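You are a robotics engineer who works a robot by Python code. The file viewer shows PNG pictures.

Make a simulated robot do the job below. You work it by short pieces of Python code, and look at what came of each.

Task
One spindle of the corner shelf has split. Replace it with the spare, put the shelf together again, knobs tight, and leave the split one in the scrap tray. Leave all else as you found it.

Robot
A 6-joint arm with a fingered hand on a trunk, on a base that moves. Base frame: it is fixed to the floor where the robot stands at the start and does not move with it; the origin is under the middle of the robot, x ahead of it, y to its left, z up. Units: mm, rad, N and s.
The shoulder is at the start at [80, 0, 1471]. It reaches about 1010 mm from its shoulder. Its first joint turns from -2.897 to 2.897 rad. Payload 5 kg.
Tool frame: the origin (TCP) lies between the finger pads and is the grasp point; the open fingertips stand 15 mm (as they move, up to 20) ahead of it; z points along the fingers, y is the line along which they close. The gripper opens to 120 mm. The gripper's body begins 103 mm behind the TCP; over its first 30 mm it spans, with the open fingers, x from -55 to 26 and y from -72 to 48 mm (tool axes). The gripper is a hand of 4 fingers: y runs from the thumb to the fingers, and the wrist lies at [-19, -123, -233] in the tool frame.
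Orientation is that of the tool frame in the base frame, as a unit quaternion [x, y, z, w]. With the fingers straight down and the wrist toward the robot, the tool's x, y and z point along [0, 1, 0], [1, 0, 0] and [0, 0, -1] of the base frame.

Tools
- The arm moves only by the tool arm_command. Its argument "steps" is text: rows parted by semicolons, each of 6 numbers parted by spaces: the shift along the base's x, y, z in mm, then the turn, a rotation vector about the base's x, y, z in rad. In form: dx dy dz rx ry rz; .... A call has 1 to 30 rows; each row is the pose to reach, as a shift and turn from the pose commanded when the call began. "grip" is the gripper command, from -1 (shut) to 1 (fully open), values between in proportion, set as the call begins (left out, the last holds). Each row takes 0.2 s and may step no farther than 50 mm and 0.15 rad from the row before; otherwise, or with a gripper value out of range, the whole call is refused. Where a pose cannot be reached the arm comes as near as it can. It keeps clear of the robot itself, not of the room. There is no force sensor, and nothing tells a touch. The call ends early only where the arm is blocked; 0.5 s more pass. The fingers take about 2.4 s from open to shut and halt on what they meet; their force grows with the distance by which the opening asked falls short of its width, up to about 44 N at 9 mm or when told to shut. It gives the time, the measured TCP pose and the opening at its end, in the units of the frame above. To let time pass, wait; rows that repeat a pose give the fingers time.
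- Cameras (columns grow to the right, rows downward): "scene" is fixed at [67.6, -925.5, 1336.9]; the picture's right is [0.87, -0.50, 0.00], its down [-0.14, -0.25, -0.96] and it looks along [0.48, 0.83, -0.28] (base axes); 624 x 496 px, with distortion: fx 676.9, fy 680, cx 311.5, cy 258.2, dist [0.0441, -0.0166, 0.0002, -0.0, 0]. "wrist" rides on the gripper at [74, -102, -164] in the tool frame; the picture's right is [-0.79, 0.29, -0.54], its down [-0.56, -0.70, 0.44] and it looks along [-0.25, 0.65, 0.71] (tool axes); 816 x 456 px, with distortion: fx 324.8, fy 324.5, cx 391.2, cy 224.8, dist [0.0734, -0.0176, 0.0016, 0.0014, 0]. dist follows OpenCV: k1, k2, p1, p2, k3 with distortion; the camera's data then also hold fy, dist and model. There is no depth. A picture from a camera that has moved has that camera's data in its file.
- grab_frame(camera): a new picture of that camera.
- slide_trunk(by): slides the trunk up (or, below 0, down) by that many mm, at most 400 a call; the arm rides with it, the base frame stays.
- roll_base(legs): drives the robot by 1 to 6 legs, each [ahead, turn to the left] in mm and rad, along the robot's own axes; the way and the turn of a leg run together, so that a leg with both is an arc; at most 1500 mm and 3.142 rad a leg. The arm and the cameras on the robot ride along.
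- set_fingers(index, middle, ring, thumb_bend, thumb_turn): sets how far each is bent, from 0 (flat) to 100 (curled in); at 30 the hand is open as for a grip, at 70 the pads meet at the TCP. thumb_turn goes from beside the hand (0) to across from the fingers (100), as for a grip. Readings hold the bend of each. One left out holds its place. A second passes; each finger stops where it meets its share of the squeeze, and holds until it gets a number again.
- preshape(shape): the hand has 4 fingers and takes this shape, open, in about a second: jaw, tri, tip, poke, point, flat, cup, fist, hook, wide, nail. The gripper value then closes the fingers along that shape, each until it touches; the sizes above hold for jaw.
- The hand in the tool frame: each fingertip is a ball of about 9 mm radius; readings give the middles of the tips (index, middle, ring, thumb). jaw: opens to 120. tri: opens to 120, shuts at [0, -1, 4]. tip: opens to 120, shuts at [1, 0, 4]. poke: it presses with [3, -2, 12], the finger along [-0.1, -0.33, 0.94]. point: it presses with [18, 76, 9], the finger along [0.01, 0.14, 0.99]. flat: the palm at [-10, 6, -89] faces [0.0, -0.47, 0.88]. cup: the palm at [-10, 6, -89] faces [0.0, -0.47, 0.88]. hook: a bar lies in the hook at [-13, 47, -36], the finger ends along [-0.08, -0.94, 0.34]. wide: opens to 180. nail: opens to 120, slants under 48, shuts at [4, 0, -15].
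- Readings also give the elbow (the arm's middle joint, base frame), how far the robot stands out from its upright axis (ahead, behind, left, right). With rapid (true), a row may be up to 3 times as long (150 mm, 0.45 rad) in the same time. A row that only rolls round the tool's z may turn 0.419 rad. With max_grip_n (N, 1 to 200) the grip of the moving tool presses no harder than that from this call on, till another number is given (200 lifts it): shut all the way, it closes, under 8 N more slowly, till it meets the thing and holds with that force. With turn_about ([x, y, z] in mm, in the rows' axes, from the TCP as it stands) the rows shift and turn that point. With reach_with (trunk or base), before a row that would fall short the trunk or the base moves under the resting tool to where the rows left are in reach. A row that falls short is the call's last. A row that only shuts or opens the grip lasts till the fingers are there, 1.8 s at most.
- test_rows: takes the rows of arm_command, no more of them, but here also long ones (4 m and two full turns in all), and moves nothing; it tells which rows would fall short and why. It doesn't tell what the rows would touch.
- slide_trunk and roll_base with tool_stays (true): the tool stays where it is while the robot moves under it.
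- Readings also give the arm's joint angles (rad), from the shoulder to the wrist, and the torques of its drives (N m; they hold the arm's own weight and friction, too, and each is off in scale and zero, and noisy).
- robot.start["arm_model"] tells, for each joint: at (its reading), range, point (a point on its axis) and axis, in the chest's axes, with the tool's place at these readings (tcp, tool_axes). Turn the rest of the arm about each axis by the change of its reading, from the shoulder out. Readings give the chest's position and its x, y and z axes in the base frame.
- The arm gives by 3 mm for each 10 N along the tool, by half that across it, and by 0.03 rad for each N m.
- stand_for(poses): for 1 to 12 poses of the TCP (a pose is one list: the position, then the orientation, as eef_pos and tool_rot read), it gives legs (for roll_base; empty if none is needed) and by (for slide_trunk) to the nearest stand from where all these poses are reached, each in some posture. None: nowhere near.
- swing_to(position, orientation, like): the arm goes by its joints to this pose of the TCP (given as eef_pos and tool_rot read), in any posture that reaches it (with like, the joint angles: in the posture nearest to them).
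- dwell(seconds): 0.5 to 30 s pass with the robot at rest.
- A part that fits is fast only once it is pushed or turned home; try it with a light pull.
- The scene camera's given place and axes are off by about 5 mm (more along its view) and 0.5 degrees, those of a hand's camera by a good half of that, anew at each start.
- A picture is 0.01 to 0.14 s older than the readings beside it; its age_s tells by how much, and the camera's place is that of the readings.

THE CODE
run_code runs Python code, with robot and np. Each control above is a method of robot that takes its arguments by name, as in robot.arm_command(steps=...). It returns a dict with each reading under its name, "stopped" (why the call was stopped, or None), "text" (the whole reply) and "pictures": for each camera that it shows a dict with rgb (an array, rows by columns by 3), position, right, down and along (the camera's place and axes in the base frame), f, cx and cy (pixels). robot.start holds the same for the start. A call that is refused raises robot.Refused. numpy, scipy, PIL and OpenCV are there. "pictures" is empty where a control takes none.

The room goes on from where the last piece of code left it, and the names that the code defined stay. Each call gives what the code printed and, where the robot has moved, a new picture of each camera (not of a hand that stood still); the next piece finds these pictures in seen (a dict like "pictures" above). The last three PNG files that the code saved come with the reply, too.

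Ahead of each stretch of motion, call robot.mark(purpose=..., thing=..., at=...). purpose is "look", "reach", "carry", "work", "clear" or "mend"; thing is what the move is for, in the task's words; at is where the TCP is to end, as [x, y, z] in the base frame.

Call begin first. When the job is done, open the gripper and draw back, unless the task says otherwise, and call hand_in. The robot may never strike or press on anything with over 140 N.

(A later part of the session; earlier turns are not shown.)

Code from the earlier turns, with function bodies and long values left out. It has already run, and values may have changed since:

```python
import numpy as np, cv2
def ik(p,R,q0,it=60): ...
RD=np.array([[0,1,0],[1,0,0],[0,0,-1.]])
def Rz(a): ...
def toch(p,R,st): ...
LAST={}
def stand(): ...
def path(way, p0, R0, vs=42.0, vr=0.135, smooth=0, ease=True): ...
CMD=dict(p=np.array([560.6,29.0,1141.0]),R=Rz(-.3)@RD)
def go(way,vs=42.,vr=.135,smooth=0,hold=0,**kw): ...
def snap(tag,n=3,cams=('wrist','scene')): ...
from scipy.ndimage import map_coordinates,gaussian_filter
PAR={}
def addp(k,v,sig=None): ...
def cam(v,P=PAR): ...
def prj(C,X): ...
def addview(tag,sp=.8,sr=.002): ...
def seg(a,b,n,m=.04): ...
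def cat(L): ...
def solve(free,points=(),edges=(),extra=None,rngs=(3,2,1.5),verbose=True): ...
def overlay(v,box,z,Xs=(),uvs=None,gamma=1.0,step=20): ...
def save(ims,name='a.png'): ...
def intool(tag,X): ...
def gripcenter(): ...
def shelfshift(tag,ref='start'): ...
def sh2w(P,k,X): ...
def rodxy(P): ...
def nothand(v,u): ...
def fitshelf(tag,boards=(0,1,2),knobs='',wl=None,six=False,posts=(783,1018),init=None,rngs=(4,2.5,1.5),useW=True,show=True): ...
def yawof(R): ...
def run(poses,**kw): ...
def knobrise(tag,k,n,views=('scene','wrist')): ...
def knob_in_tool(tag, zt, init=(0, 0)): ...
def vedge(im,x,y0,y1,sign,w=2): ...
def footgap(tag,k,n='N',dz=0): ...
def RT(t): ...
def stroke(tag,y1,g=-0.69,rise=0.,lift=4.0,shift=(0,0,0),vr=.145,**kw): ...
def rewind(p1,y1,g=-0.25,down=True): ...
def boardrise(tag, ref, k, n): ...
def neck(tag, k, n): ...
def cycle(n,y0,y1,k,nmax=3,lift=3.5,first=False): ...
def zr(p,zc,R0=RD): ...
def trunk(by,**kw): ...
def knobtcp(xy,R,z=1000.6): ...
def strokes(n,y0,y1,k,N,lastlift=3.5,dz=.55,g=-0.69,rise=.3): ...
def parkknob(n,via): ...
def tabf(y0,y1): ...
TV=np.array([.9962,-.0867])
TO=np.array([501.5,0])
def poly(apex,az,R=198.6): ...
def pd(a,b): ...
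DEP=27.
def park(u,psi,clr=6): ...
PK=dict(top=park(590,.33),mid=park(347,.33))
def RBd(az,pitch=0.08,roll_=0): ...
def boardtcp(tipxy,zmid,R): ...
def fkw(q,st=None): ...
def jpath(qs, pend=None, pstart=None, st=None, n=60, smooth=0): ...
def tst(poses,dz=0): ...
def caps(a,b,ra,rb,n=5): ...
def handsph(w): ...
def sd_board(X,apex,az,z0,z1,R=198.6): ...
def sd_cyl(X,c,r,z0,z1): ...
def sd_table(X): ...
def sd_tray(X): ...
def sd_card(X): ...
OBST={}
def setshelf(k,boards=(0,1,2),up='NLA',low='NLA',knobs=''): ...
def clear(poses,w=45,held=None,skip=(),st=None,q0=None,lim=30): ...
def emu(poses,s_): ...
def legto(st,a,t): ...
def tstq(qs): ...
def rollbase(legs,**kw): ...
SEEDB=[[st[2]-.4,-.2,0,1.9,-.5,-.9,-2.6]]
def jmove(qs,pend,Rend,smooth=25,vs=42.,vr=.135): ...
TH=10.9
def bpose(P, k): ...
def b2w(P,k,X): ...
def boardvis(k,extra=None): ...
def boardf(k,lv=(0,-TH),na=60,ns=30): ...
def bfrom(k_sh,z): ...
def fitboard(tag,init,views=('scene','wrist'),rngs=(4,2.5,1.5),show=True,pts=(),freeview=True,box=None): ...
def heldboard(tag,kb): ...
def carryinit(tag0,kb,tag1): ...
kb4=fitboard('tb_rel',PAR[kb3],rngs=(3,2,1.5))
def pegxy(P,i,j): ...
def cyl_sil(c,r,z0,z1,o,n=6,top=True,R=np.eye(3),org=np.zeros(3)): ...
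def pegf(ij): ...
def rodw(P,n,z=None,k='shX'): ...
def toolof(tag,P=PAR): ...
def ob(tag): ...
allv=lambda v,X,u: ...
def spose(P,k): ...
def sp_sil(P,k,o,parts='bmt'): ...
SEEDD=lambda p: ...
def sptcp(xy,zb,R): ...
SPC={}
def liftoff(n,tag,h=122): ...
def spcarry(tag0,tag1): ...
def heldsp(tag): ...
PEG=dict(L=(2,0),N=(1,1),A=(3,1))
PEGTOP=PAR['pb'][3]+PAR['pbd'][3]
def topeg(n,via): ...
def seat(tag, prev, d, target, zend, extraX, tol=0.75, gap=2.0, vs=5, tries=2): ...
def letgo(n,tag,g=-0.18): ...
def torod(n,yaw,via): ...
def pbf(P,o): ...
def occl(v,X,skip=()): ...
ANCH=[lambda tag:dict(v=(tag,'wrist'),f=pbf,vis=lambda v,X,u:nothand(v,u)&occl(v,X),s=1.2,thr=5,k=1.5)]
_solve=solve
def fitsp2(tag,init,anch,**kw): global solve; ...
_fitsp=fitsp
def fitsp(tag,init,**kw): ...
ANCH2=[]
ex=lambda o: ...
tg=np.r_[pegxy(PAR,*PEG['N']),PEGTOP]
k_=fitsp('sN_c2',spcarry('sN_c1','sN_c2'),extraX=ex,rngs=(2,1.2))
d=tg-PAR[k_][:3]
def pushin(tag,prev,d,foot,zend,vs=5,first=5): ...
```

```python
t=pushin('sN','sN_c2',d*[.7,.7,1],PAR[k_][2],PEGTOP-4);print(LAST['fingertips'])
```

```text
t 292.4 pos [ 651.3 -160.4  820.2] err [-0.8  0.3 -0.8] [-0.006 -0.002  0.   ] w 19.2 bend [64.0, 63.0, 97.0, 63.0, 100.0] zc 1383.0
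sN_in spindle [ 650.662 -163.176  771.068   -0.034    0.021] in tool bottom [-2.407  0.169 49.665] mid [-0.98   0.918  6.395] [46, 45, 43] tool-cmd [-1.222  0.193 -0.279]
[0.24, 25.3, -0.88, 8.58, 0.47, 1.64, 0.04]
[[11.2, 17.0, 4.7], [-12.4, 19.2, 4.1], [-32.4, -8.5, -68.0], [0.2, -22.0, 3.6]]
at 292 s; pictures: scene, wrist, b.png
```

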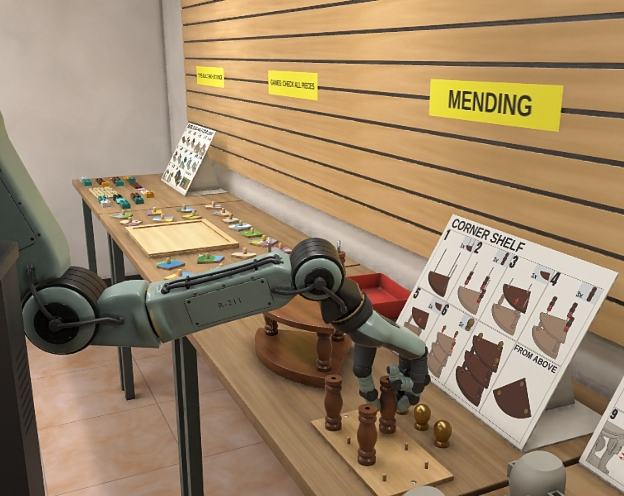

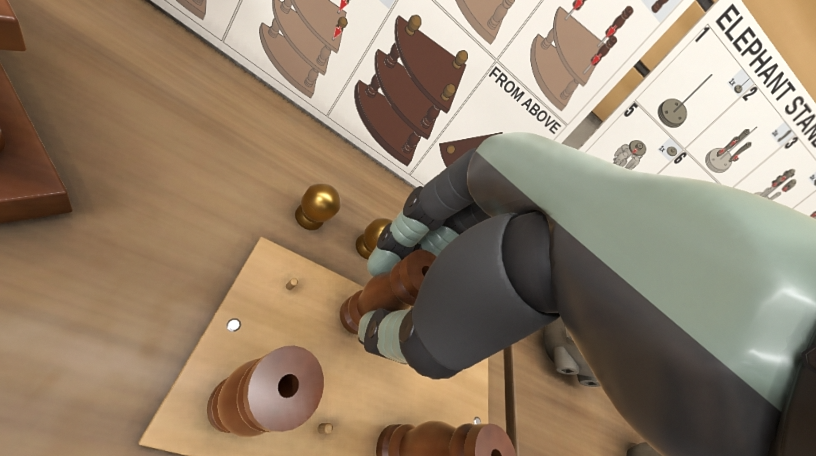

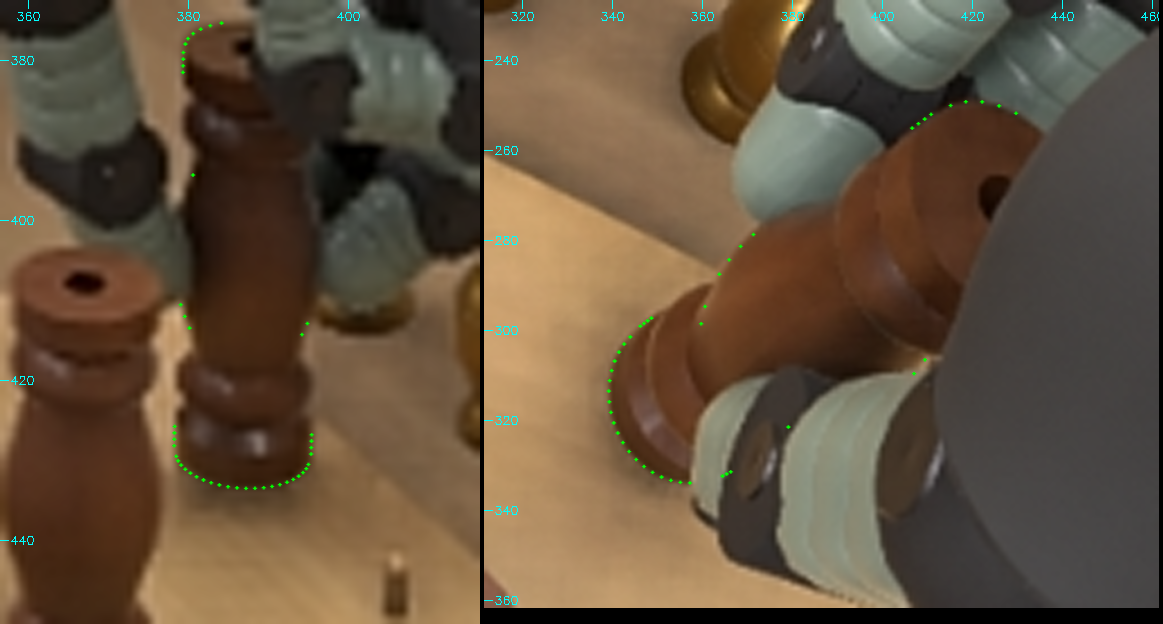

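```python
r=go([(CMD['p']+[.7,-.5,-5.2],CMD['R'])],vs=3)
letgo('N','sN')
def torod(n,yaw,via,dz=-2.):
    R=Rz(yaw)@RD;p=sptcp(rodw(PAR,n)[:2],879.1,R)+[.4,0,dz]
    robot.mark(purpose='reach',thing='upper spindle',at=p.round().tolist())
    ps=path([(CMD['p']+[0,0,75],CMD['R'])]+via+[(p+[0,0,115],R),(p+[0,0,75],R)],CMD['p'],CMD['R'],smooth=30)[:-1];ps+=path([(p,R)],*ps[-1],vs=25)
    clear(ps,48,lim=22);run(ps);snap('s%s_o'%n)
    return fitsp('s%s_o'%n,np.r_[rodw(PAR,n)[:2],879.1,0,0],sig=(1,1,.5,.005,.005),show=None)
def liftoff(n,tag,h=122,g=-0.73):
    r=run([(CMD['p'],CMD['R'])],grip=g,quiet=True);snap(tag+'_g');print('grip',gripcenter(),LAST['width'],LAST['bend']);SPC[n]=(CMD['p'].copy(),CMD['R'].copy())
    r=go([(CMD['p']+[0,0,h],CMD['R'])],vs=18);snap(tag+'_up',n=4);print('shelf',shelfshift(tag+'_up',tag+'_o'),gripcenter(),LAST['fingertips'])
    return fitsp(tag+'_up',PAR['sp_'+tag+'_o']+[0,0,h,0,0],show=None)
torod('A',0.0,[(np.array([690,-90,1035.]),Rz(-.1)@RD)])
robot.mark(purpose='carry',thing='upper back spindle',at=[643,-268,812])
ks=liftoff('A','sA');setshelf('shX',boards=(0,1),up='')
d=topeg('A',[(np.array([705,-80,1062.]),Rz(-.2)@RD)]);print(LAST['fingertips'])
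```

```text
t 293.3 pos [ 652.5 -161.8  816. ] err [-0.3 -0.6  0.2] [-0.006 -0.002  0.   ] w 19.2 bend [64.0, 63.0, 97.0, 63.0, 100.0] zc 1383.0
rows 18 bad 0 margin [1.16 1.45 0.73 2.7  0.28 2.74] min|q6| 1.24 maxdq 0.11
{'sh_rodA': (20, 17, [11, 34, -77]), 'sh_upA': (9, 15, [11, 33, 5]), 'pegN': (8, 0, [0, -33, 3])}
t 298.9 pos [760.7 153.3 924.3] err [ 2.5  0.8 -1.2] [-0.006  0.     0.   ] w 47.4 bend [53.0, 53.0, 95.0, 55.0, 100.0] zc 1383.0
sA_o spindle [759.726 152.872 879.133   0.004   0.   ] in tool bottom [ 0.306 -1.037 45.413] mid [-0.081 -0.995  2.115] [58, 56] tool-cmd [ 2.497  0.26  -0.952]
grip [-1.181  2.463 19.319] 19.8 [66.0, 65.0, 98.0, 63.0, 100.0]
t 302.3 pos [ 759.   152.4 1047.5] err [ 0.8 -0.1  0. ] [-0.006  0.     0.   ] w 22.1 bend [65.0, 65.0, 100.0, 63.0, 100.0] zc 1383.1
shelf [[-0.0, 0.0], [-0.1, 0.1], [0.0, -0.0], [0.1, 0.0], [-0.0, 0.0]] [-0.17   1.232 19.233] [[10.4, 17.3, 3.1], [-11.6, 16.7, 2.9], [-33.0, -6.0, -78.7], [0.0, -18.5, 2.2]]
sA_up spindle [ 760.171  152.301 1002.767   -0.024    0.029] in tool bottom [-0.351  0.969 45.621] mid [0.503 2.327 2.351] [41, 43] tool-cmd [0.877 0.312 0.884]
rows 16 bad 0 margin [1.02 1.51 0.74 2.73 0.24 2.78] min|q6| 1.17 maxdq 0.11
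{'table': (21, 15, [0, 1, 33]), 'pegL': (28, 15, [0, -34, -33])}
t 306.2 pos [ 641.2 -266.7  829.9] err [0.  1.  0.2] [-0.004 -0.001  0.001] w 20.6 bend [65.0, 66.0, 100.0, 63.0, 100.0] zc 1383.1
sA_ov spindle [ 642.502 -268.322  783.948   -0.011    0.03 ] in tool bottom [ 0.206  1.706 45.984] mid [0.942 2.773 2.703] [38, 45, 31] tool-cmd [-0.267  0.043  0.235]
peg top - foot [ 0.204  0.439 -7.673]
[[12.0, 17.6, 4.4], [-11.6, 16.7, 2.9], [-32.8, -5.4, -78.2], [1.6, -18.4, 2.6]]
at 306 s; pictures: scene, wrist, a.png
```

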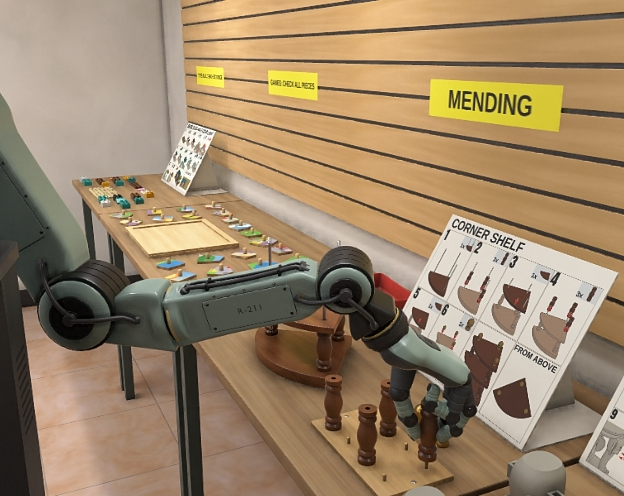

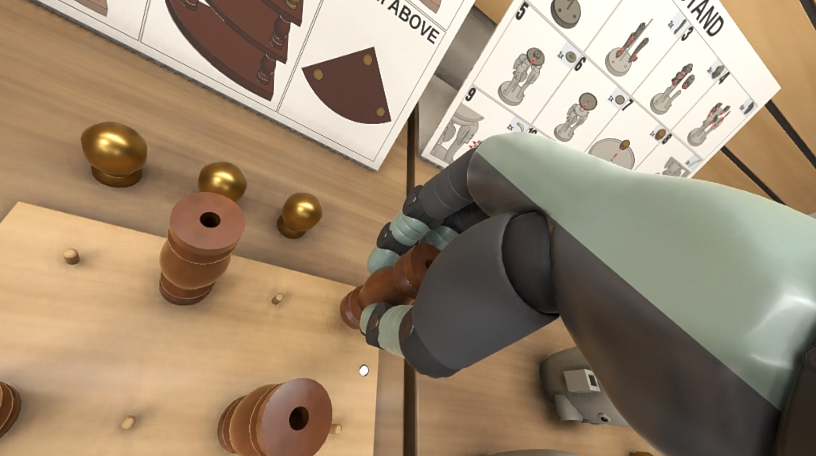

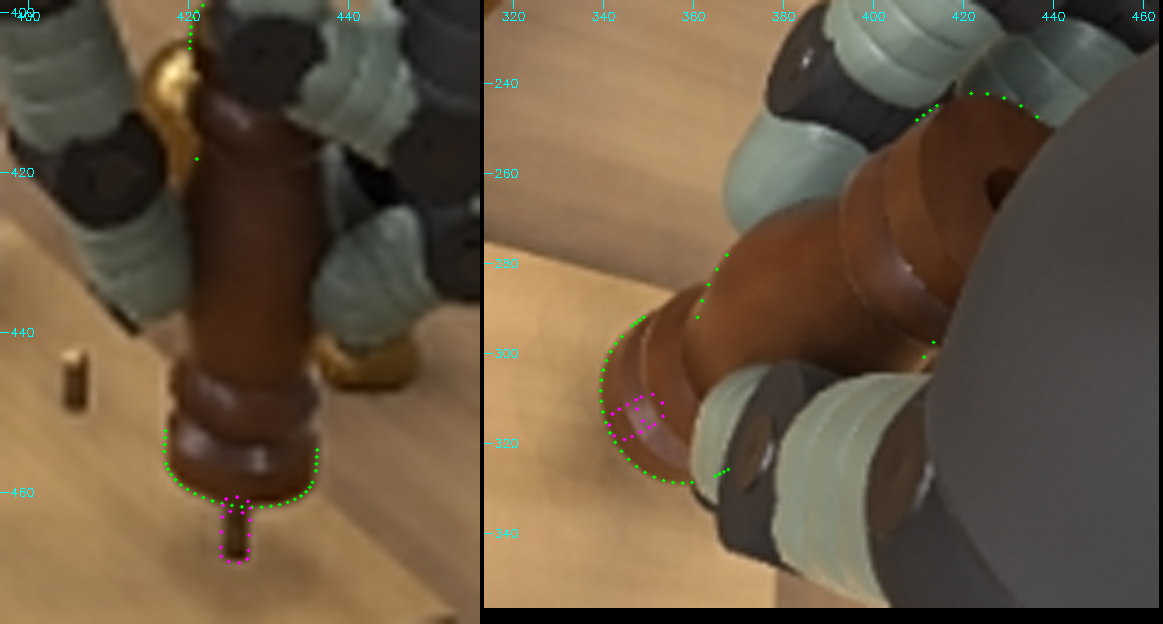

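```python
t=pushin('sA','sA_ov',d,PAR['sp_sA_ov'][2],PEGTOP-4);f_=PAR['sp_sA_in'][2]
if f_<PEGTOP-2.5:
    r=go([(CMD['p']+[0,0,PAR['pb'][3]-.3-f_],CMD['R'])],vs=3);letgo('A','sA');print('released')
```

```text
t 307.6 pos [ 642.  -267.   818.7] err [0.7 0.4 0.7] [-0.003 -0.002  0.001] w 20.6 bend [65.0, 66.0, 100.0, 63.0, 100.0] zc 1383.1
sA_in spindle [ 642.939 -267.895  771.461   -0.001    0.015] in tool bottom [ 0.547  1.634 46.01 ] mid [0.676 2.281 2.715] [39, 48, 30] tool-cmd [-0.083 -0.19  -0.551]
[-0.17, 28.38, -0.28, 7.49, 0.47, 1.81, -0.05]
t 308.5 pos [ 642.4 -266.7  812. ] err [ 1.1  0.7 -0.4] [-0.003 -0.002  0.001] w 20.5 bend [65.0, 66.0, 100.0, 63.0, 100.0] zc 1383.1
released
at 310 s; pictures: scene, wrist, b.png
```

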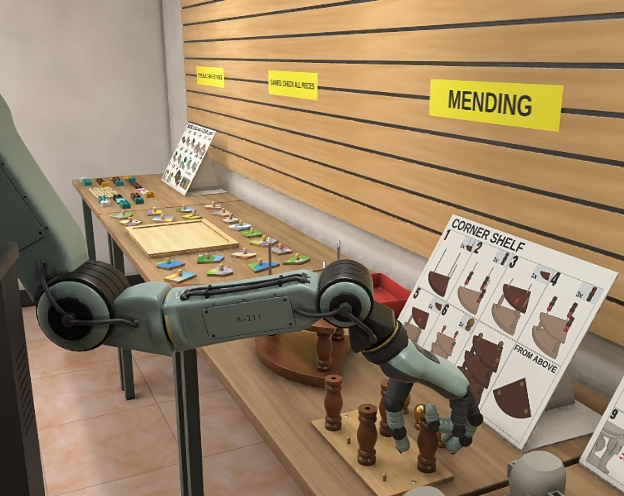

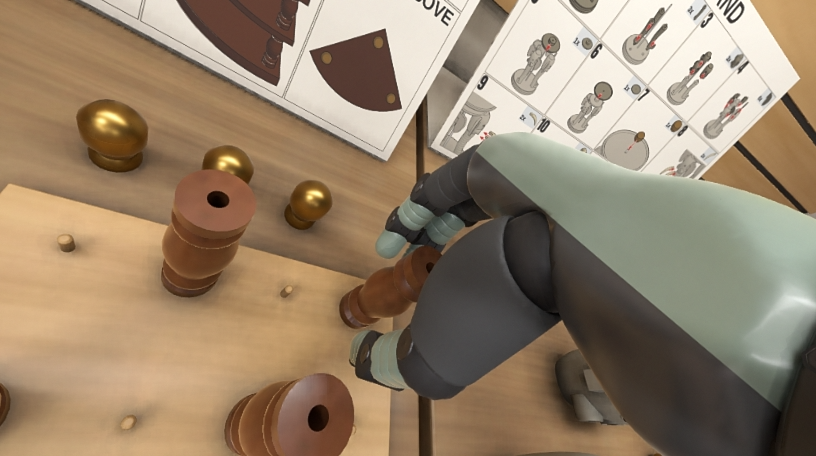

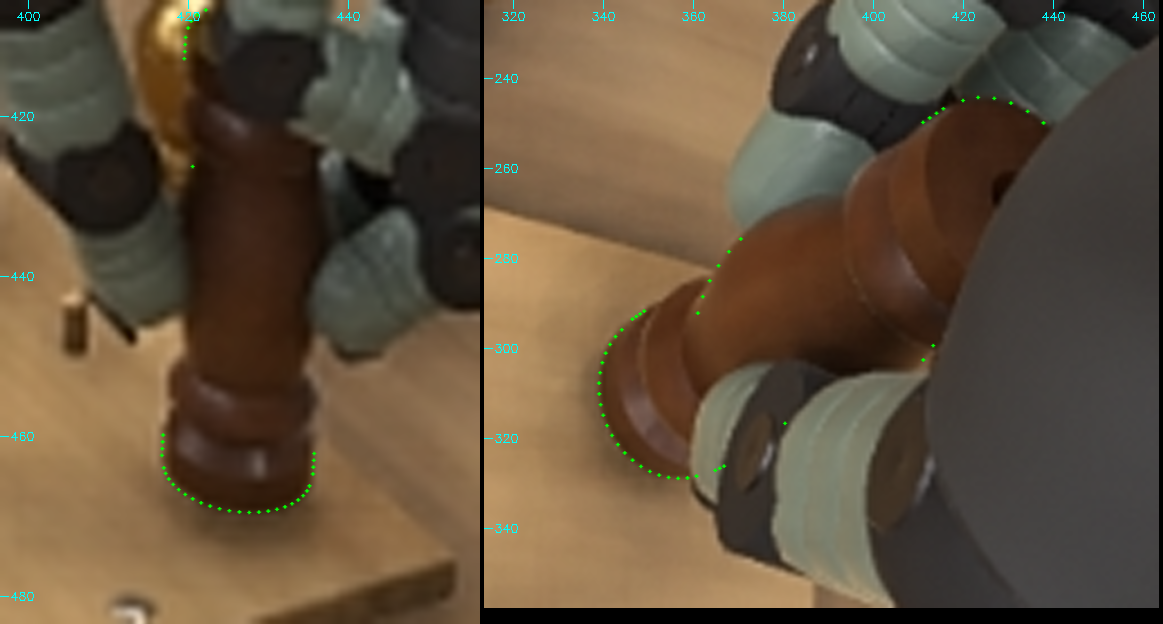

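```python
def minclear(ps,w,held=None,skip=()):
    S=handsph(w) if held is None else np.vstack([handsph(w),held])
    return min(min((f_(p+S[:,:3]@R.T)-S[:,3]).min() for n,f_ in OBST.items() if n not in skip) for p,R in ps)
def jm(qs,pend,Rend,start,**kw):
    c0=dict(CMD);CMD['p'],CMD['R']=start
    try: return jmove(qs,pend,Rend,**kw)
    finally: CMD.update(c0)
def ikc(p,R,q):
    q,ok=ik(*toch(p,R,stand()),q,150);assert ok,'ik';return q
AZ=PAR['shX'][2]-np.pi;TIP=sh2w(PAR,'shX',[199.1-DEP,0,0])[:2];Rg=RBd(AZ);OFFB=np.array([1.3,.3,-1.5])
pgm=boardtcp(TIP,873.7,Rg)-OFFB;ppre=pgm-55*np.array([np.cos(AZ),np.sin(AZ),0])+[0,8,0]
ps=path([(CMD['p']+[0,0,85],CMD['R'])],CMD['p'],CMD['R'],vs=30,ease=False);q0=ikc(*ps[-1],LAST['joint angles'])
qp=ikc(ppre,Rg,SEEDB[0]);qh=ikc(ppre+[-6,-10,50],Rg,qp);qm=q0*.5+qh*.5;pm,Rm=fkw(qm);print(pm);qm=ikc([560,-50,975],Rm,qm)
ps+=jm([q0,qm,qh,qp],ppre,Rg,ps[-1],smooth=20,vr=.145);Q=clear(ps,48,lim=50);print(tst(ps),minclear(ps[3:],48))
robot.mark(purpose='reach',thing='middle board',at=pgm.round().tolist())
if minclear(ps[3:],48)>12 and tst(ps).startswith('every'):
    r=run(ps[:2],quiet=True) if False else None
    r=run(ps);o=snap('mb_pre');k4=fitshelf('mb_pre',boards=(0,1),init=PAR['shX'],rngs=(3,2,1.5),posts=(783,868),wl=[2,3,4]);print(PAR['shX'],toolof('mb_pre')[0]-CMD['p'])
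```

```text
[631.019 -68.794 856.629]
rows 29 bad 0 margin [1.02 0.83 0.32 2.4  0.55 0.37] min|q6| 0.75 maxdq 0.11
{'knobA': (48, 0, [11, 33, 5]), 'eleph': (37, 0, [-36, 35, -42]), 'pegL': (20, 0, [0, -44, -20]), 'pegN': (34, 6, [11, 33, 5]), 'sh_b1': (19, 25, [-11, 33, 5]), 'pegA': (10, 0, [11, 33, 5])}
every row is in reach 19.095106510371682
t 316.3 pos [562.5 153.3 874.9] err [ 1.2 -0.1  0.8] [-0.004 -0.001  0.001] w 50.3 bend [54.0, 54.0, 95.0, 52.0, 100.0] zc 1383.2
sh_mb_pre [794.228 154.187   3.178] +- [0.191 0.389 0.002]
v_mb_pre [-0.464 -0.471 -0.015 -0.002  0.003 -0.001] +- [0.401 0.421 0.2   0.001 0.001 0.002]
edge [(161, 0.12), (122, 0.15)]
{'A': [759.9, 152.9], 'N': [664.3, 50.3], 'L': [657.1, 248.5]}
[794.011 154.089   3.178] [ 0.149 -0.252 -0.122]
at 316 s; pictures: scene, wrist, a.png
```

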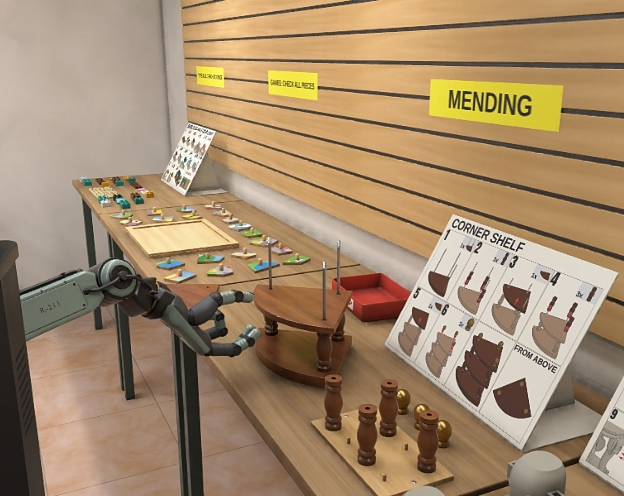

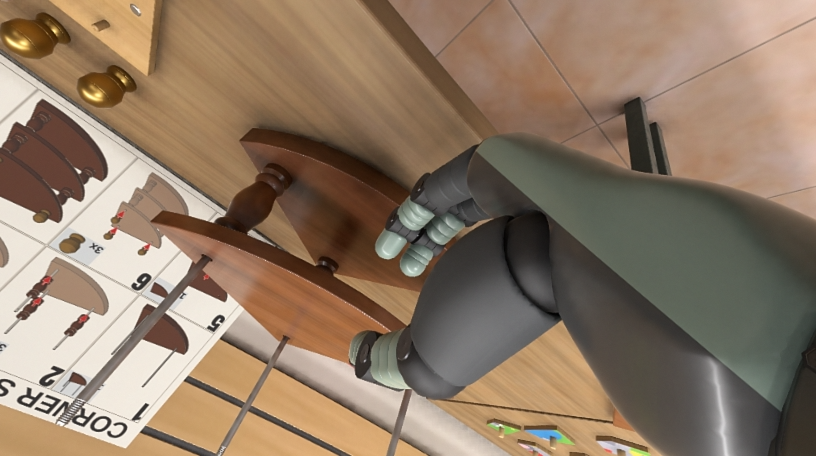

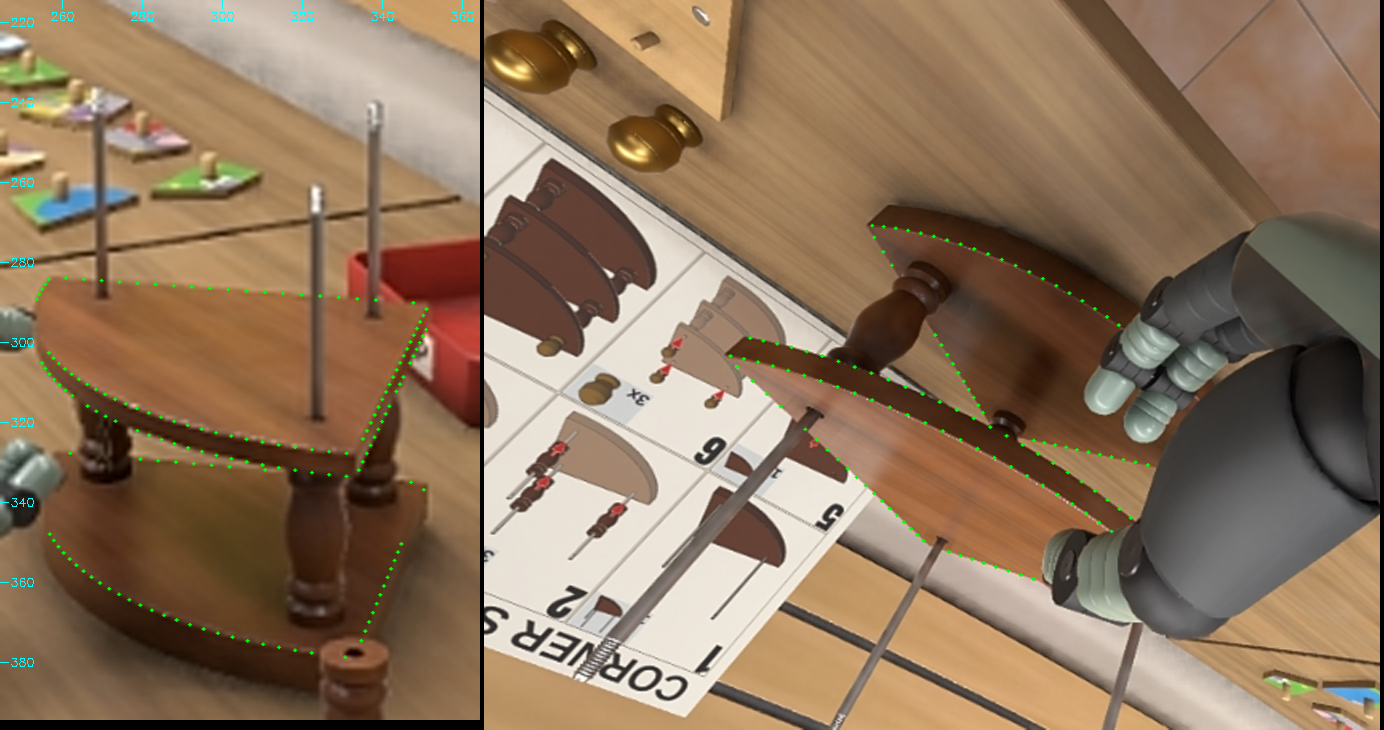

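```python
r=go([(pgm+[.7,.3,-1.0],Rg)],vs=22,grip=-0.3);o=snap('mb_in')
r=run([(CMD['p'],CMD['R'])],grip=-0.97);o=snap('mb_grip');print(r['fingertips'])
MB=dict(cmd=(CMD['p'].copy(),CMD['R'].copy()))
kb=fitboard('mb_grip',bfrom('shX',879.1),show=False,rngs=(2,1.5))
robot.mark(purpose='carry',thing='middle board',at=np.r_[PK['mid']['tip'],766].round().tolist())
r=go([(CMD['p']+[0,0,30],CMD['R'])],vs=8);o=snap('mb_l1');print(r['fingertips'],shelfshift('mb_l1','mb_grip'))
kb=fitboard('mb_l1',PAR['b_mb_grip']+[0,0,29,0,.02,0],rngs=(3,2,1.5))
```

```text
t 318.2 pos [616.1 147.1 871. ] err [-0.9 -0.6 -2.1] [-0.004  0.004 -0.   ] w 42.8 bend [56.0, 56.0, 95.0, 56.0, 100.0] zc 1383.1
t 320.1 pos [616.4 146.8 871.1] err [-0.6 -0.9 -2. ] [-0.001  0.002 -0.   ] w 4.2 bend [68.0, 70.0, 96.0, 66.0, 100.0] zc 1383.1
[[12.0, 9.0, 6.1], [-10.8, 9.0, 4.0], [-32.8, -8.2, -67.1], [-0.5, -15.6, 2.9]]
mb_grip board [675.493 149.738 879.405   3.184  -0.001   0.009] view [ 0.287 -0.469 -0.432]
  holes(bottom) {'A': [760.1, 153.3, 869.2], 'N': [665.1, 50.0, 868.2], 'L': [656.8, 248.2, 868.5]}
  in tool {'A': [-1.0, 12.1, 143.1], 'N': [98.8, 5.9, 44.7], 'L': [-99.5, 4.9, 43.5]}
t 321.5 pos [616.9 148.  901.9] err [-0.1  0.3 -1.2] [-0.002  0.01  -0.   ] w 0.4 bend [68.0, 70.0, 100.0, 66.0, 100.0] zc 1383.1
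[[11.7, 8.2, 5.4], [-10.8, 9.0, 4.0], [-32.1, -5.7, -77.4], [0.2, -14.5, 3.2]] [[-0.0, 0.0], [-0.0, 0.0], [-12.4, 13.7], [0.6, 0.2], [-0.1, -5.7]]
mb_l1 board [676.341 150.773 908.131   3.177   0.018  -0.005] view [ 0.172 -0.905 -1.484]
  holes(bottom) {'A': [760.8, 153.6, 896.8], 'N': [665.2, 51.0, 899.1], 'L': [658.1, 249.2, 895.6]}
  in tool {'A': [-0.2, 13.4, 143.1], 'N': [99.1, 4.4, 44.4], 'L': [-99.3, 7.5, 43.9]}
at 322 s; pictures: scene, wrist, a.png
```

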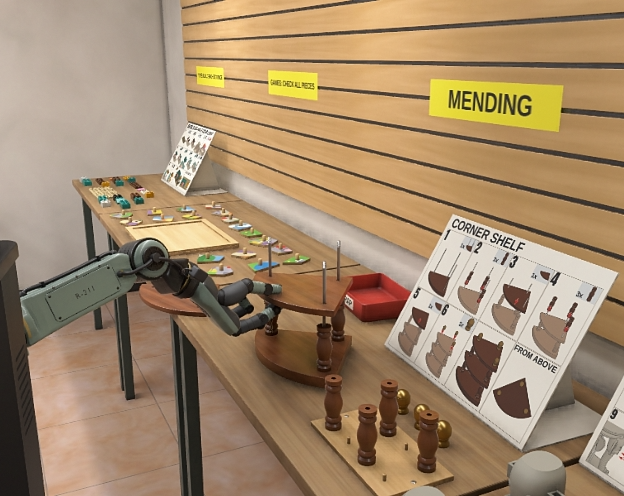

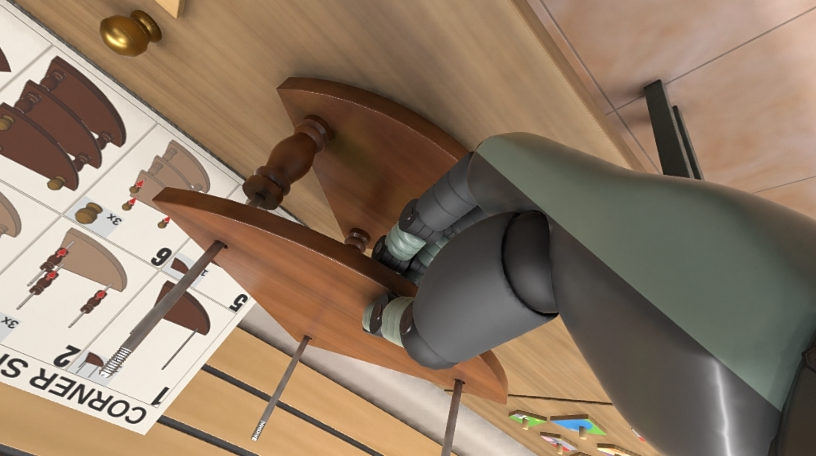

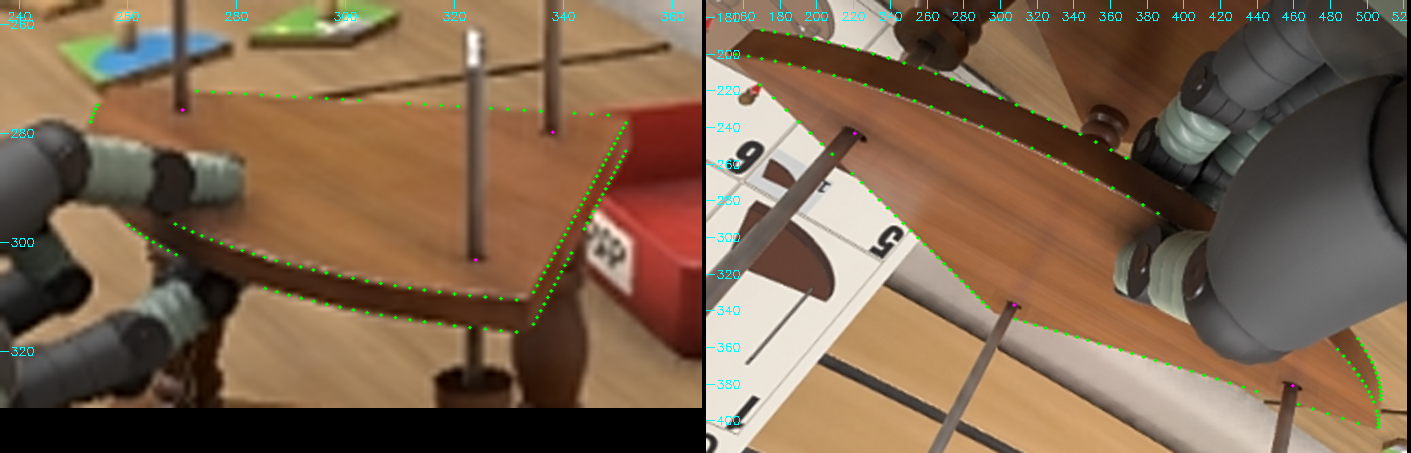

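```python
r=go([(CMD['p']+[-.7,-.3,102],CMD['R'])],vs=12);o=snap('mb_l2',n=5);print(r['fingertips'],shelfshift('mb_l2','mb_pre'))
kb=fitboard('mb_l2',PAR['b_mb_l1']+[-.7,0,102,0,.005,0],rngs=(3,2,1.5))
assert min(b2w(PAR,kb,np.r_[r_,-TH])[2] for r_ in rodxy(PAR).values())>992
HB=heldboard('mb_l2',kb);setshelf('shX',boards=(0,),up='')
b=PK['mid'];Rp=RBd(b['az'],.08,.03);pp=np.r_[b['tip'],765.0]-Rp@np.array([0,-.7,4.5])*[1,1,0]-np.array([.5,0,0])
ps=[(CMD['p']+[0,0,8],CMD['R'])]
ps+=path([(np.array([610,165,1022.]),RBd(AZ)),(np.r_[pp[:2]+[12,5],1018],RBd(b['az']-.03,.08,.02)),(np.r_[pp[:2],960],Rp),(pp+[0,0,60],Rp),(pp+[0,0,15],Rp)],*ps[-1],vs=30,smooth=30)
Q=clear(ps,6,held=HB,lim=40);print(tst(ps))
```

```text
t 323.9 pos [ 615.1  148.6 1005.8] err [-1.2  1.2  0.7] [-0.004  0.008  0.004] w 0.1 bend [68.0, 70.0, 100.0, 66.0, 100.0] zc 1383.1
[[11.7, 8.0, 6.2], [-10.4, 9.1, 3.2], [-33.2, -4.6, -78.0], [0.2, -14.5, 3.2]] [[0.1, 0.0], [0.0, 0.1], [-0.3, -0.1], [4.9, 0.9], [0.2, -0.2]]
mb_l2 board [ 674.388  145.264 1009.761    3.199    0.023    0.033] view [ 1.525 -1.33  -1.365]
  holes(bottom) {'A': [759.2, 149.9, 1001.7], 'N': [665.8, 45.2, 1000.6], 'L': [654.5, 243.2, 996.2]}
  in tool {'A': [3.1, 12.2, 142.0], 'N': [104.3, 6.2, 45.0], 'L': [-94.0, 10.3, 40.7]}
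rows 18 bad 0 margin [1.94 0.95 0.3  1.98 0.73 0.12] min|q6| 0.73 maxdq 0.1
{'table': (7, 17, [11, 12, 5]), 'topb': (24, 17, [-63, 7, 103]), 'sh_b0': (14, 17, [104, 2, 74]), 'sh_rodA': (27, 0, [-14, 7, 152]), 'sh_rodN': (30, 1, [121, 1, 58]), 'sh_rodL': (21, 0, [-112, 6, 53]), 'sh_lowL': (33, 14, [87, 3, 90])}
every row is in reach
at 324 s; pictures: scene, wrist, a.png
```

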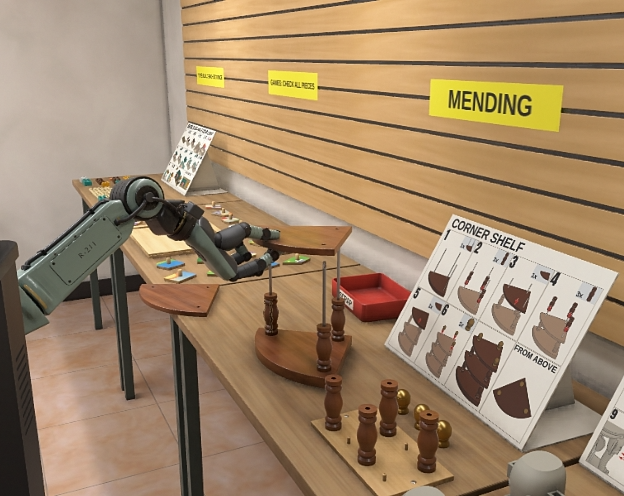

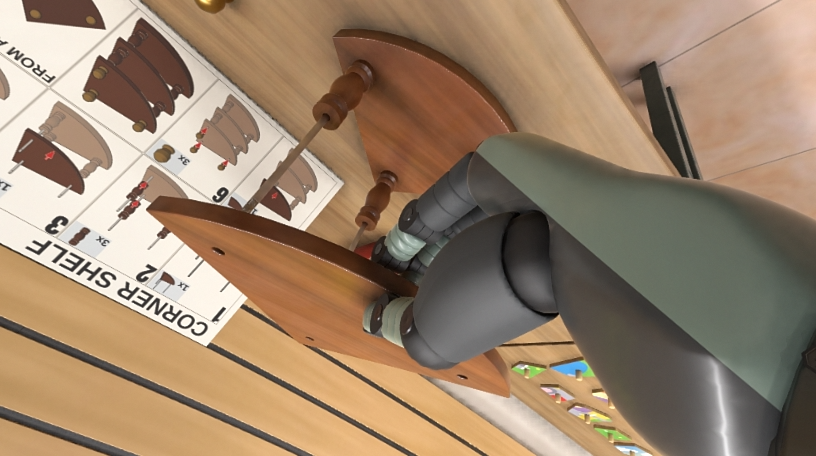

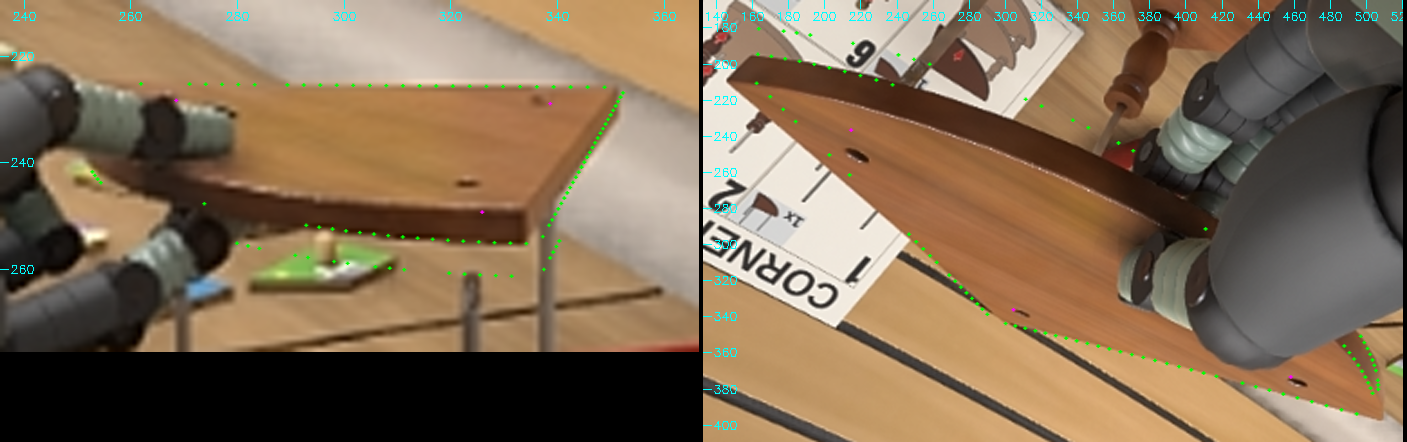

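```python
def blob(v,u0,w,sx):
    im=ob(v[0])[v[1]]['rgb'].astype(float)[...,0];x0,y0=int(round(u0[0])),int(round(u0[1]));W=w+10
    A=im[y0-W:y0+W+1,x0-W:x0+W+1];bg=cv2.medianBlur(A.astype(np.uint8),2*int(sx*3)+1).astype(float);D=np.clip((bg-A)/bg,0,1)
    rgb=ob(v[0])[v[1]]['rgb'][y0-W:y0+W+1,x0-W:x0+W+1].astype(float);wood=cv2.medianBlur((rgb[...,0]-rgb[...,2]).clip(0,255).astype(np.uint8),2*int(sx*3)+1)>45
    G=gaussian_filter(D*wood*(bg>105),sx*.45);m=np.zeros_like(G);m[10:-10,10:-10]=1;yy,xx=np.mgrid[:G.shape[0],:G.shape[1]];j=np.unravel_index((G*m*np.exp(-((xx-W)**2+(yy-W)**2)/(2*(w*1.2)**2))).argmax(),G.shape)
    near=(xx-j[1])**2+(yy-j[0])**2<(sx*2.6)**2;ww=np.maximum(D-.3*(D*near).max(),0)*near
    return np.array([x0-W+(ww*xx).sum()/ww.sum(),y0-W+(ww*yy).sum()/ww.sum()]),G[j]
def fitboard2(tag,init,w=(12,5),sceneholes='NA',wristholes='NLA',edges=True,show=True,anch=()):
    k='b_'+tag;addp(k,init,[8,8,8,.05,.1,.1]);addview(tag,.7);pts=[]
    for c,hs,ww in(('wrist',wristholes,w[0]),('scene',sceneholes,w[1])):
        for n in hs:
            f=lambda P,n=n:b2w(P,k,np.r_[rodxy(P)[n],0]);u0=prj(cam((tag,c)),f(PAR))[0];u,g=blob((tag,c),u0,ww,{'N':3,'L':2.6,'A':2}[n] if c=='wrist' else 1.4)
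            if g>.07: pts.append(((tag,c),f,u,.35 if c=='wrist' else .25))
            else: print('no hole',c,n,g)
    solve([k,'v_'+tag],pts,verbose=False)
    E=[dict(v=(tag,c),f=boardf(k),vis=boardvis(k),s=1.0 if c=='scene' else 1.2,thr=4,k=1 if c=='scene' else 1.5) for c in('scene','wrist')]
    M=solve([k,'v_'+tag],pts,E+[a(tag) for a in anch],rngs=(2,1.2),verbose=False)
    H={n:b2w(PAR,k,np.r_[r,-TH]) for n,r in rodxy(PAR).items()}
    print(tag,'board',PAR[k],'view',PAR['v_'+tag][:3],'tool-cmd',toolof(tag)[0]-ob(tag)['cmd'][0]);print('  holes(bottom)',{n:np.round(h,1).tolist() for n,h in H.items()});print('  in tool',{n:np.round(intool(tag,h),1).tolist() for n,h in H.items()},'res',[np.round(prj(cam(v),f(PAR))[0]-u,1).tolist() for v,f,u,s_ in pts])
    if show:
        ims=[]
        for e,m in zip(E,M):
            X=e['f'](PAR,0)[0];U=prj(cam(e['v']),X);c=e['v'][1];x0,y0=U.min(0)-15;x1,y1=U.max(0)+(15 if c=='wrist' else 30)
            if c=='wrist': x0,y0,x1,y1=max(x0,0),max(y0-30,0),min(x1,816),min(y1,456)
            ims.append(overlay(e['v'],(x0,y0,x1,y1),min(700/(x1-x0),600/(y1-y0)),[X[m[2]],np.array([b2w(PAR,k,np.r_[r,0]) for r in rodxy(PAR).values()])]))
        save(ims)
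    return k
fitboard2('tb_l2',PAR['b_tb_l2'],show=False)
kb=fitboard2('mb_l2',PAR['b_mb_l1']+[-1,0,105,0,.05,.02])
```

```text
tb_l2 board [ 675.083  152.361 1008.037    3.188    0.033    0.009] view [ 0.73  -0.554 -0.267] tool-cmd [ 0.833  2.112 -2.722]
  holes(bottom) {'A': [759.7, 156.0, 997.9], 'N': [665.2, 52.3, 1000.2], 'L': [656.0, 250.4, 993.8]}
  in tool {'A': [-0.8, 14.2, 141.6], 'N': [98.5, 4.3, 43.0], 'L': [-99.7, 10.8, 42.2]} res [[-0.2, -0.2], [-0.3, -0.0], [0.6, -9.2], [-0.1, 0.4], [0.3, 0.1]]
mb_l2 board [ 674.381  153.104 1012.765    3.191    0.059   -0.001] view [ 0.118 -0.2   -0.336] tool-cmd [-1.058  1.505 -0.571]
  holes(bottom) {'A': [758.9, 156.6, 1001.8], 'N': [664.7, 52.8, 1007.8], 'L': [654.9, 250.6, 996.0]}
  in tool {'A': [-2.2, 12.9, 143.3], 'N': [97.9, 0.4, 45.8], 'L': [-100.2, 11.2, 42.9]} res [[-0.1, -0.2], [-0.1, 0.1], [-1.3, -9.0], [0.0, 0.3], [0.7, -0.0]]
at 324 s; pictures: a.png
```

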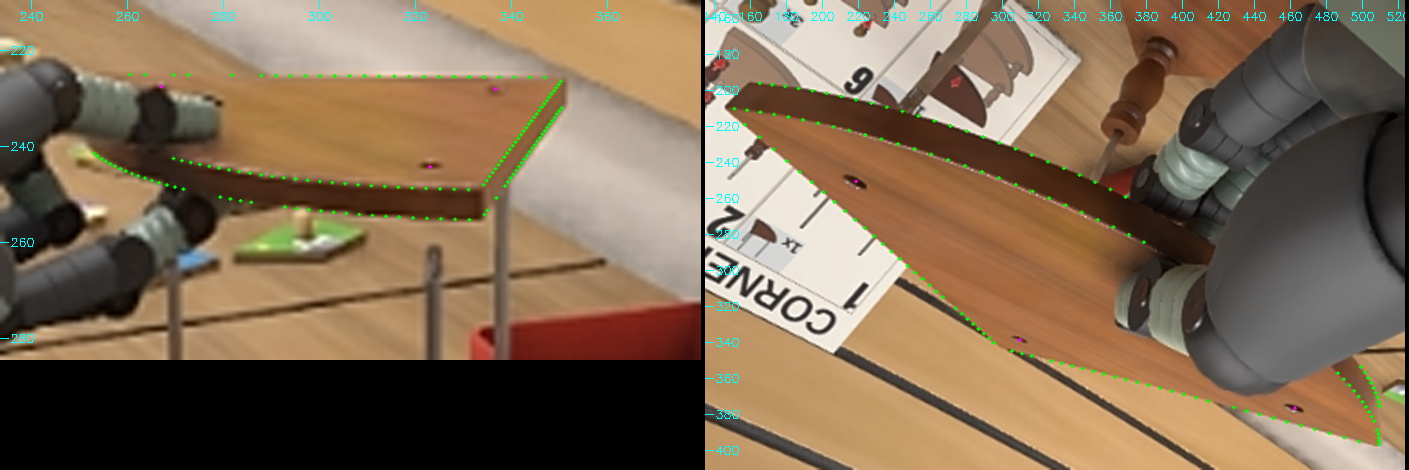

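```python
HB=heldboard('mb_l2',kb)
b=PK['mid'];Rp=RBd(b['az'],.08,.065);pp=np.r_[b['tip'],765.0]-Rp@np.array([0,-.7,4.5])*[1,1,0]+[0,3,0]
ps=[(CMD['p']+[0,0,8],RBd(AZ,.08,.015))]
ps+=path([(np.array([610,165,1022.]),RBd(AZ,.08,.04)),(np.r_[pp[:2]+[12,5],1018],RBd(b['az']-.03,.08,.06)),(np.r_[pp[:2],960],Rp),(pp+[0,0,60],Rp),(pp+[0,0,18],Rp)],*ps[-1],vs=30,smooth=30)
Q=clear(ps,6,held=HB,lim=40);print(tst(ps))
r=run(ps);o=snap('mb_over');print(r['fingertips'])
kb2=fitboard2('mb_over',carryinit('mb_l2',kb,'mb_over'),wristholes='NL')
print('com inside edge',(PAR[kb2][:2]-TO)@TV,'gap to top board',pd(poly(b2w(PAR,kb2,[0,0,0])[:2],PAR[kb2][3]-np.pi),poly(b2w(PAR,kb4,[0,0,0])[:2],PAR[kb4][3]-np.pi)),'to base',pd(poly(b2w(PAR,kb2,[0,0,0])[:2],PAR[kb2][3]-np.pi),poly(PAR['shX'][:2],AZ)))
```

```text
rows 18 bad 0 margin [1.93 0.95 0.3  2.01 0.74 0.12] min|q6| 0.71 maxdq 0.1
{'table': (9, 17, [11, 12, 5]), 'topb': (19, 17, [-68, 8, 105]), 'sh_b0': (20, 17, [98, -3, 75]), 'sh_rodA': (27, 0, [14, 7, 154]), 'sh_rodN': (32, 1, [115, -5, 59]), 'sh_rodL': (24, 0, [-118, 8, 56]), 'sh_lowL': (37, 14, [98, -3, 75])}
every row is in reach
t 327.9 pos [509.2 350.1 783.2] err [0.9 0.8 0.2] [0.001 0.003 0.   ] w 0.0 bend [68.0, 70.0, 100.0, 66.0, 100.0] zc 1383.1
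[[13.7, 8.4, 6.8], [-11.8, 8.9, 3.6], [-33.2, -4.6, -78.0], [0.2, -14.5, 3.2]]
mb_over board [566.559 366.137 790.254   3.395  -0.014   0.008] view [-0.035 -0.415 -0.946] tool-cmd [ 0.96   1.737 -1.658]
  holes(bottom) {'A': [648.5, 387.5, 780.0], 'N': [577.3, 266.6, 777.8], 'L': [527.6, 458.6, 780.6]}
  in tool {'A': [-0.7, 12.6, 143.4], 'N': [98.7, 0.4, 45.1], 'L': [-99.4, 10.8, 43.7]} res [[-0.2, -0.5], [0.0, 0.0], [-0.1, 0.0], [0.2, -0.1]]
com inside edge 33.06816860027585 gap to top board 12.429116664457265 to base 20.84927405996627
at 328 s; pictures: scene, wrist, a.png
```

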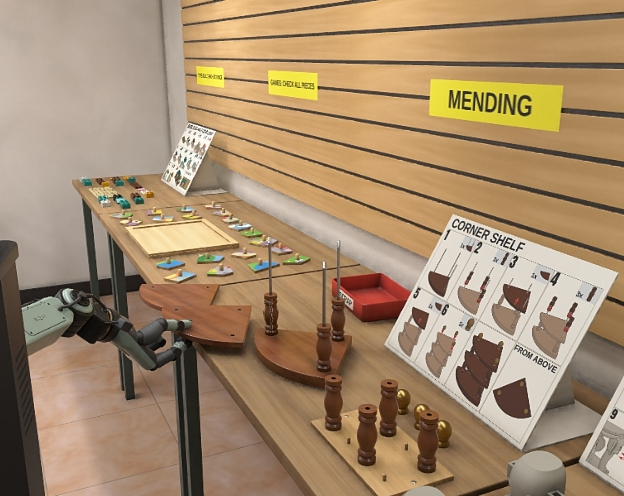

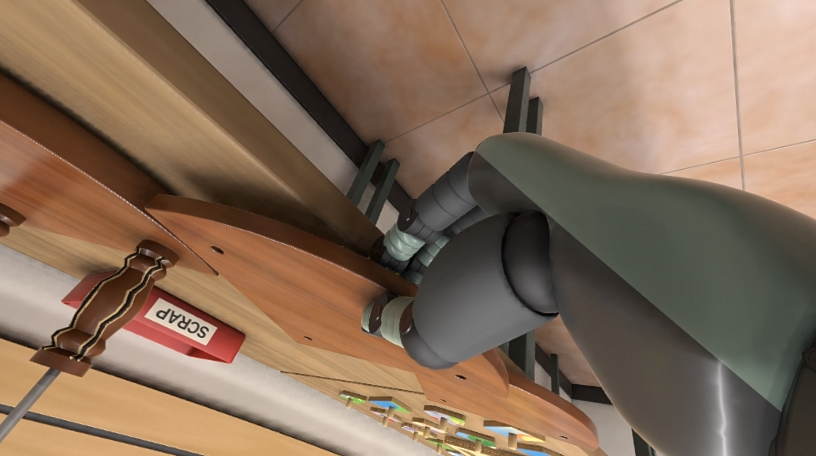

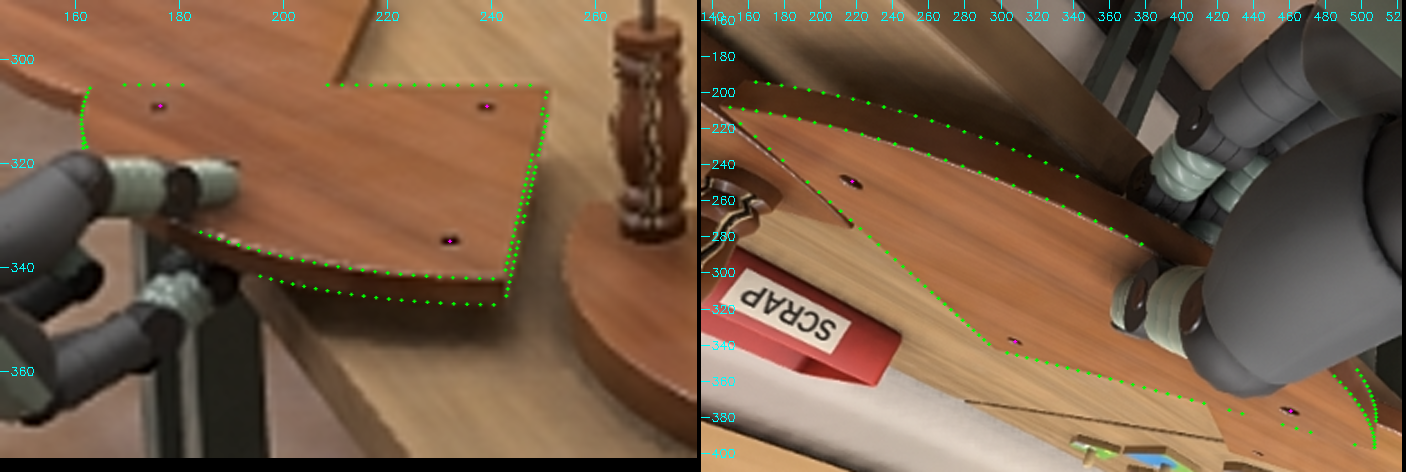

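```python
r=go([(CMD['p']+[-1,-3,-19.5],RBd(b['az'],.08,.055))],vs=6);o=snap('mb_down');print(r['fingertips'],r['joint torques'])
PK['mid']['cmd']=(CMD['p'].copy(),CMD['R'].copy())
robot.mark(purpose='clear',thing='middle board',at=(CMD['p']-[50,12,0]).round().tolist())
r=run([(CMD['p'],CMD['R'])],grip=-0.35);o=snap('mb_rel')
ini=PAR[kb2].copy();ini[:3]+=[-1,-3,0];ini[2]=770.6;ini[4:]=0
kb5=fitboard2('mb_rel',ini,wristholes='N')
OBST['midb']=lambda X,ap=b2w(PAR,kb5,[0,0,0])[:2],az=PAR[kb5][3]-np.pi:sd_board(X,ap,az,760,771)
```

```text
t 329.1 pos [508.8 346.8 763.1] err [ 1.5  0.5 -0.4] [0.003 0.001 0.006] w 0.0 bend [69.0, 70.0, 100.0, 66.0, 100.0] zc 1383.1
[[13.7, 8.4, 6.8], [-11.8, 8.9, 3.6], [-33.2, -4.6, -78.0], [0.6, -15.7, 2.8]] [-0.41, 12.01, -0.82, 8.84, -1.25, 1.09, -0.13]
t 330.6 pos [508.9 346.9 763. ] err [ 1.6  0.6 -0.5] [-0.003  0.006  0.002] w 39.0 bend [57.0, 57.0, 95.0, 57.0, 100.0] zc 1383.1
mb_rel board [565.537 361.674 770.436   3.385  -0.002   0.003] view [-0.134 -0.544 -1.244] tool-cmd [ 0.774  1.316 -2.258]
  holes(bottom) {'A': [647.7, 382.1, 759.8], 'N': [575.3, 261.9, 759.3], 'L': [527.5, 454.4, 759.7]}
  in tool {'A': [1.2, 11.8, 143.3], 'N': [99.6, -0.2, 44.1], 'L': [-98.5, 10.0, 44.6]} res [[-0.3, -0.4], [-0.1, 0.3], [0.0, -0.3]]
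at 331 s; pictures: scene, wrist, a.png
```

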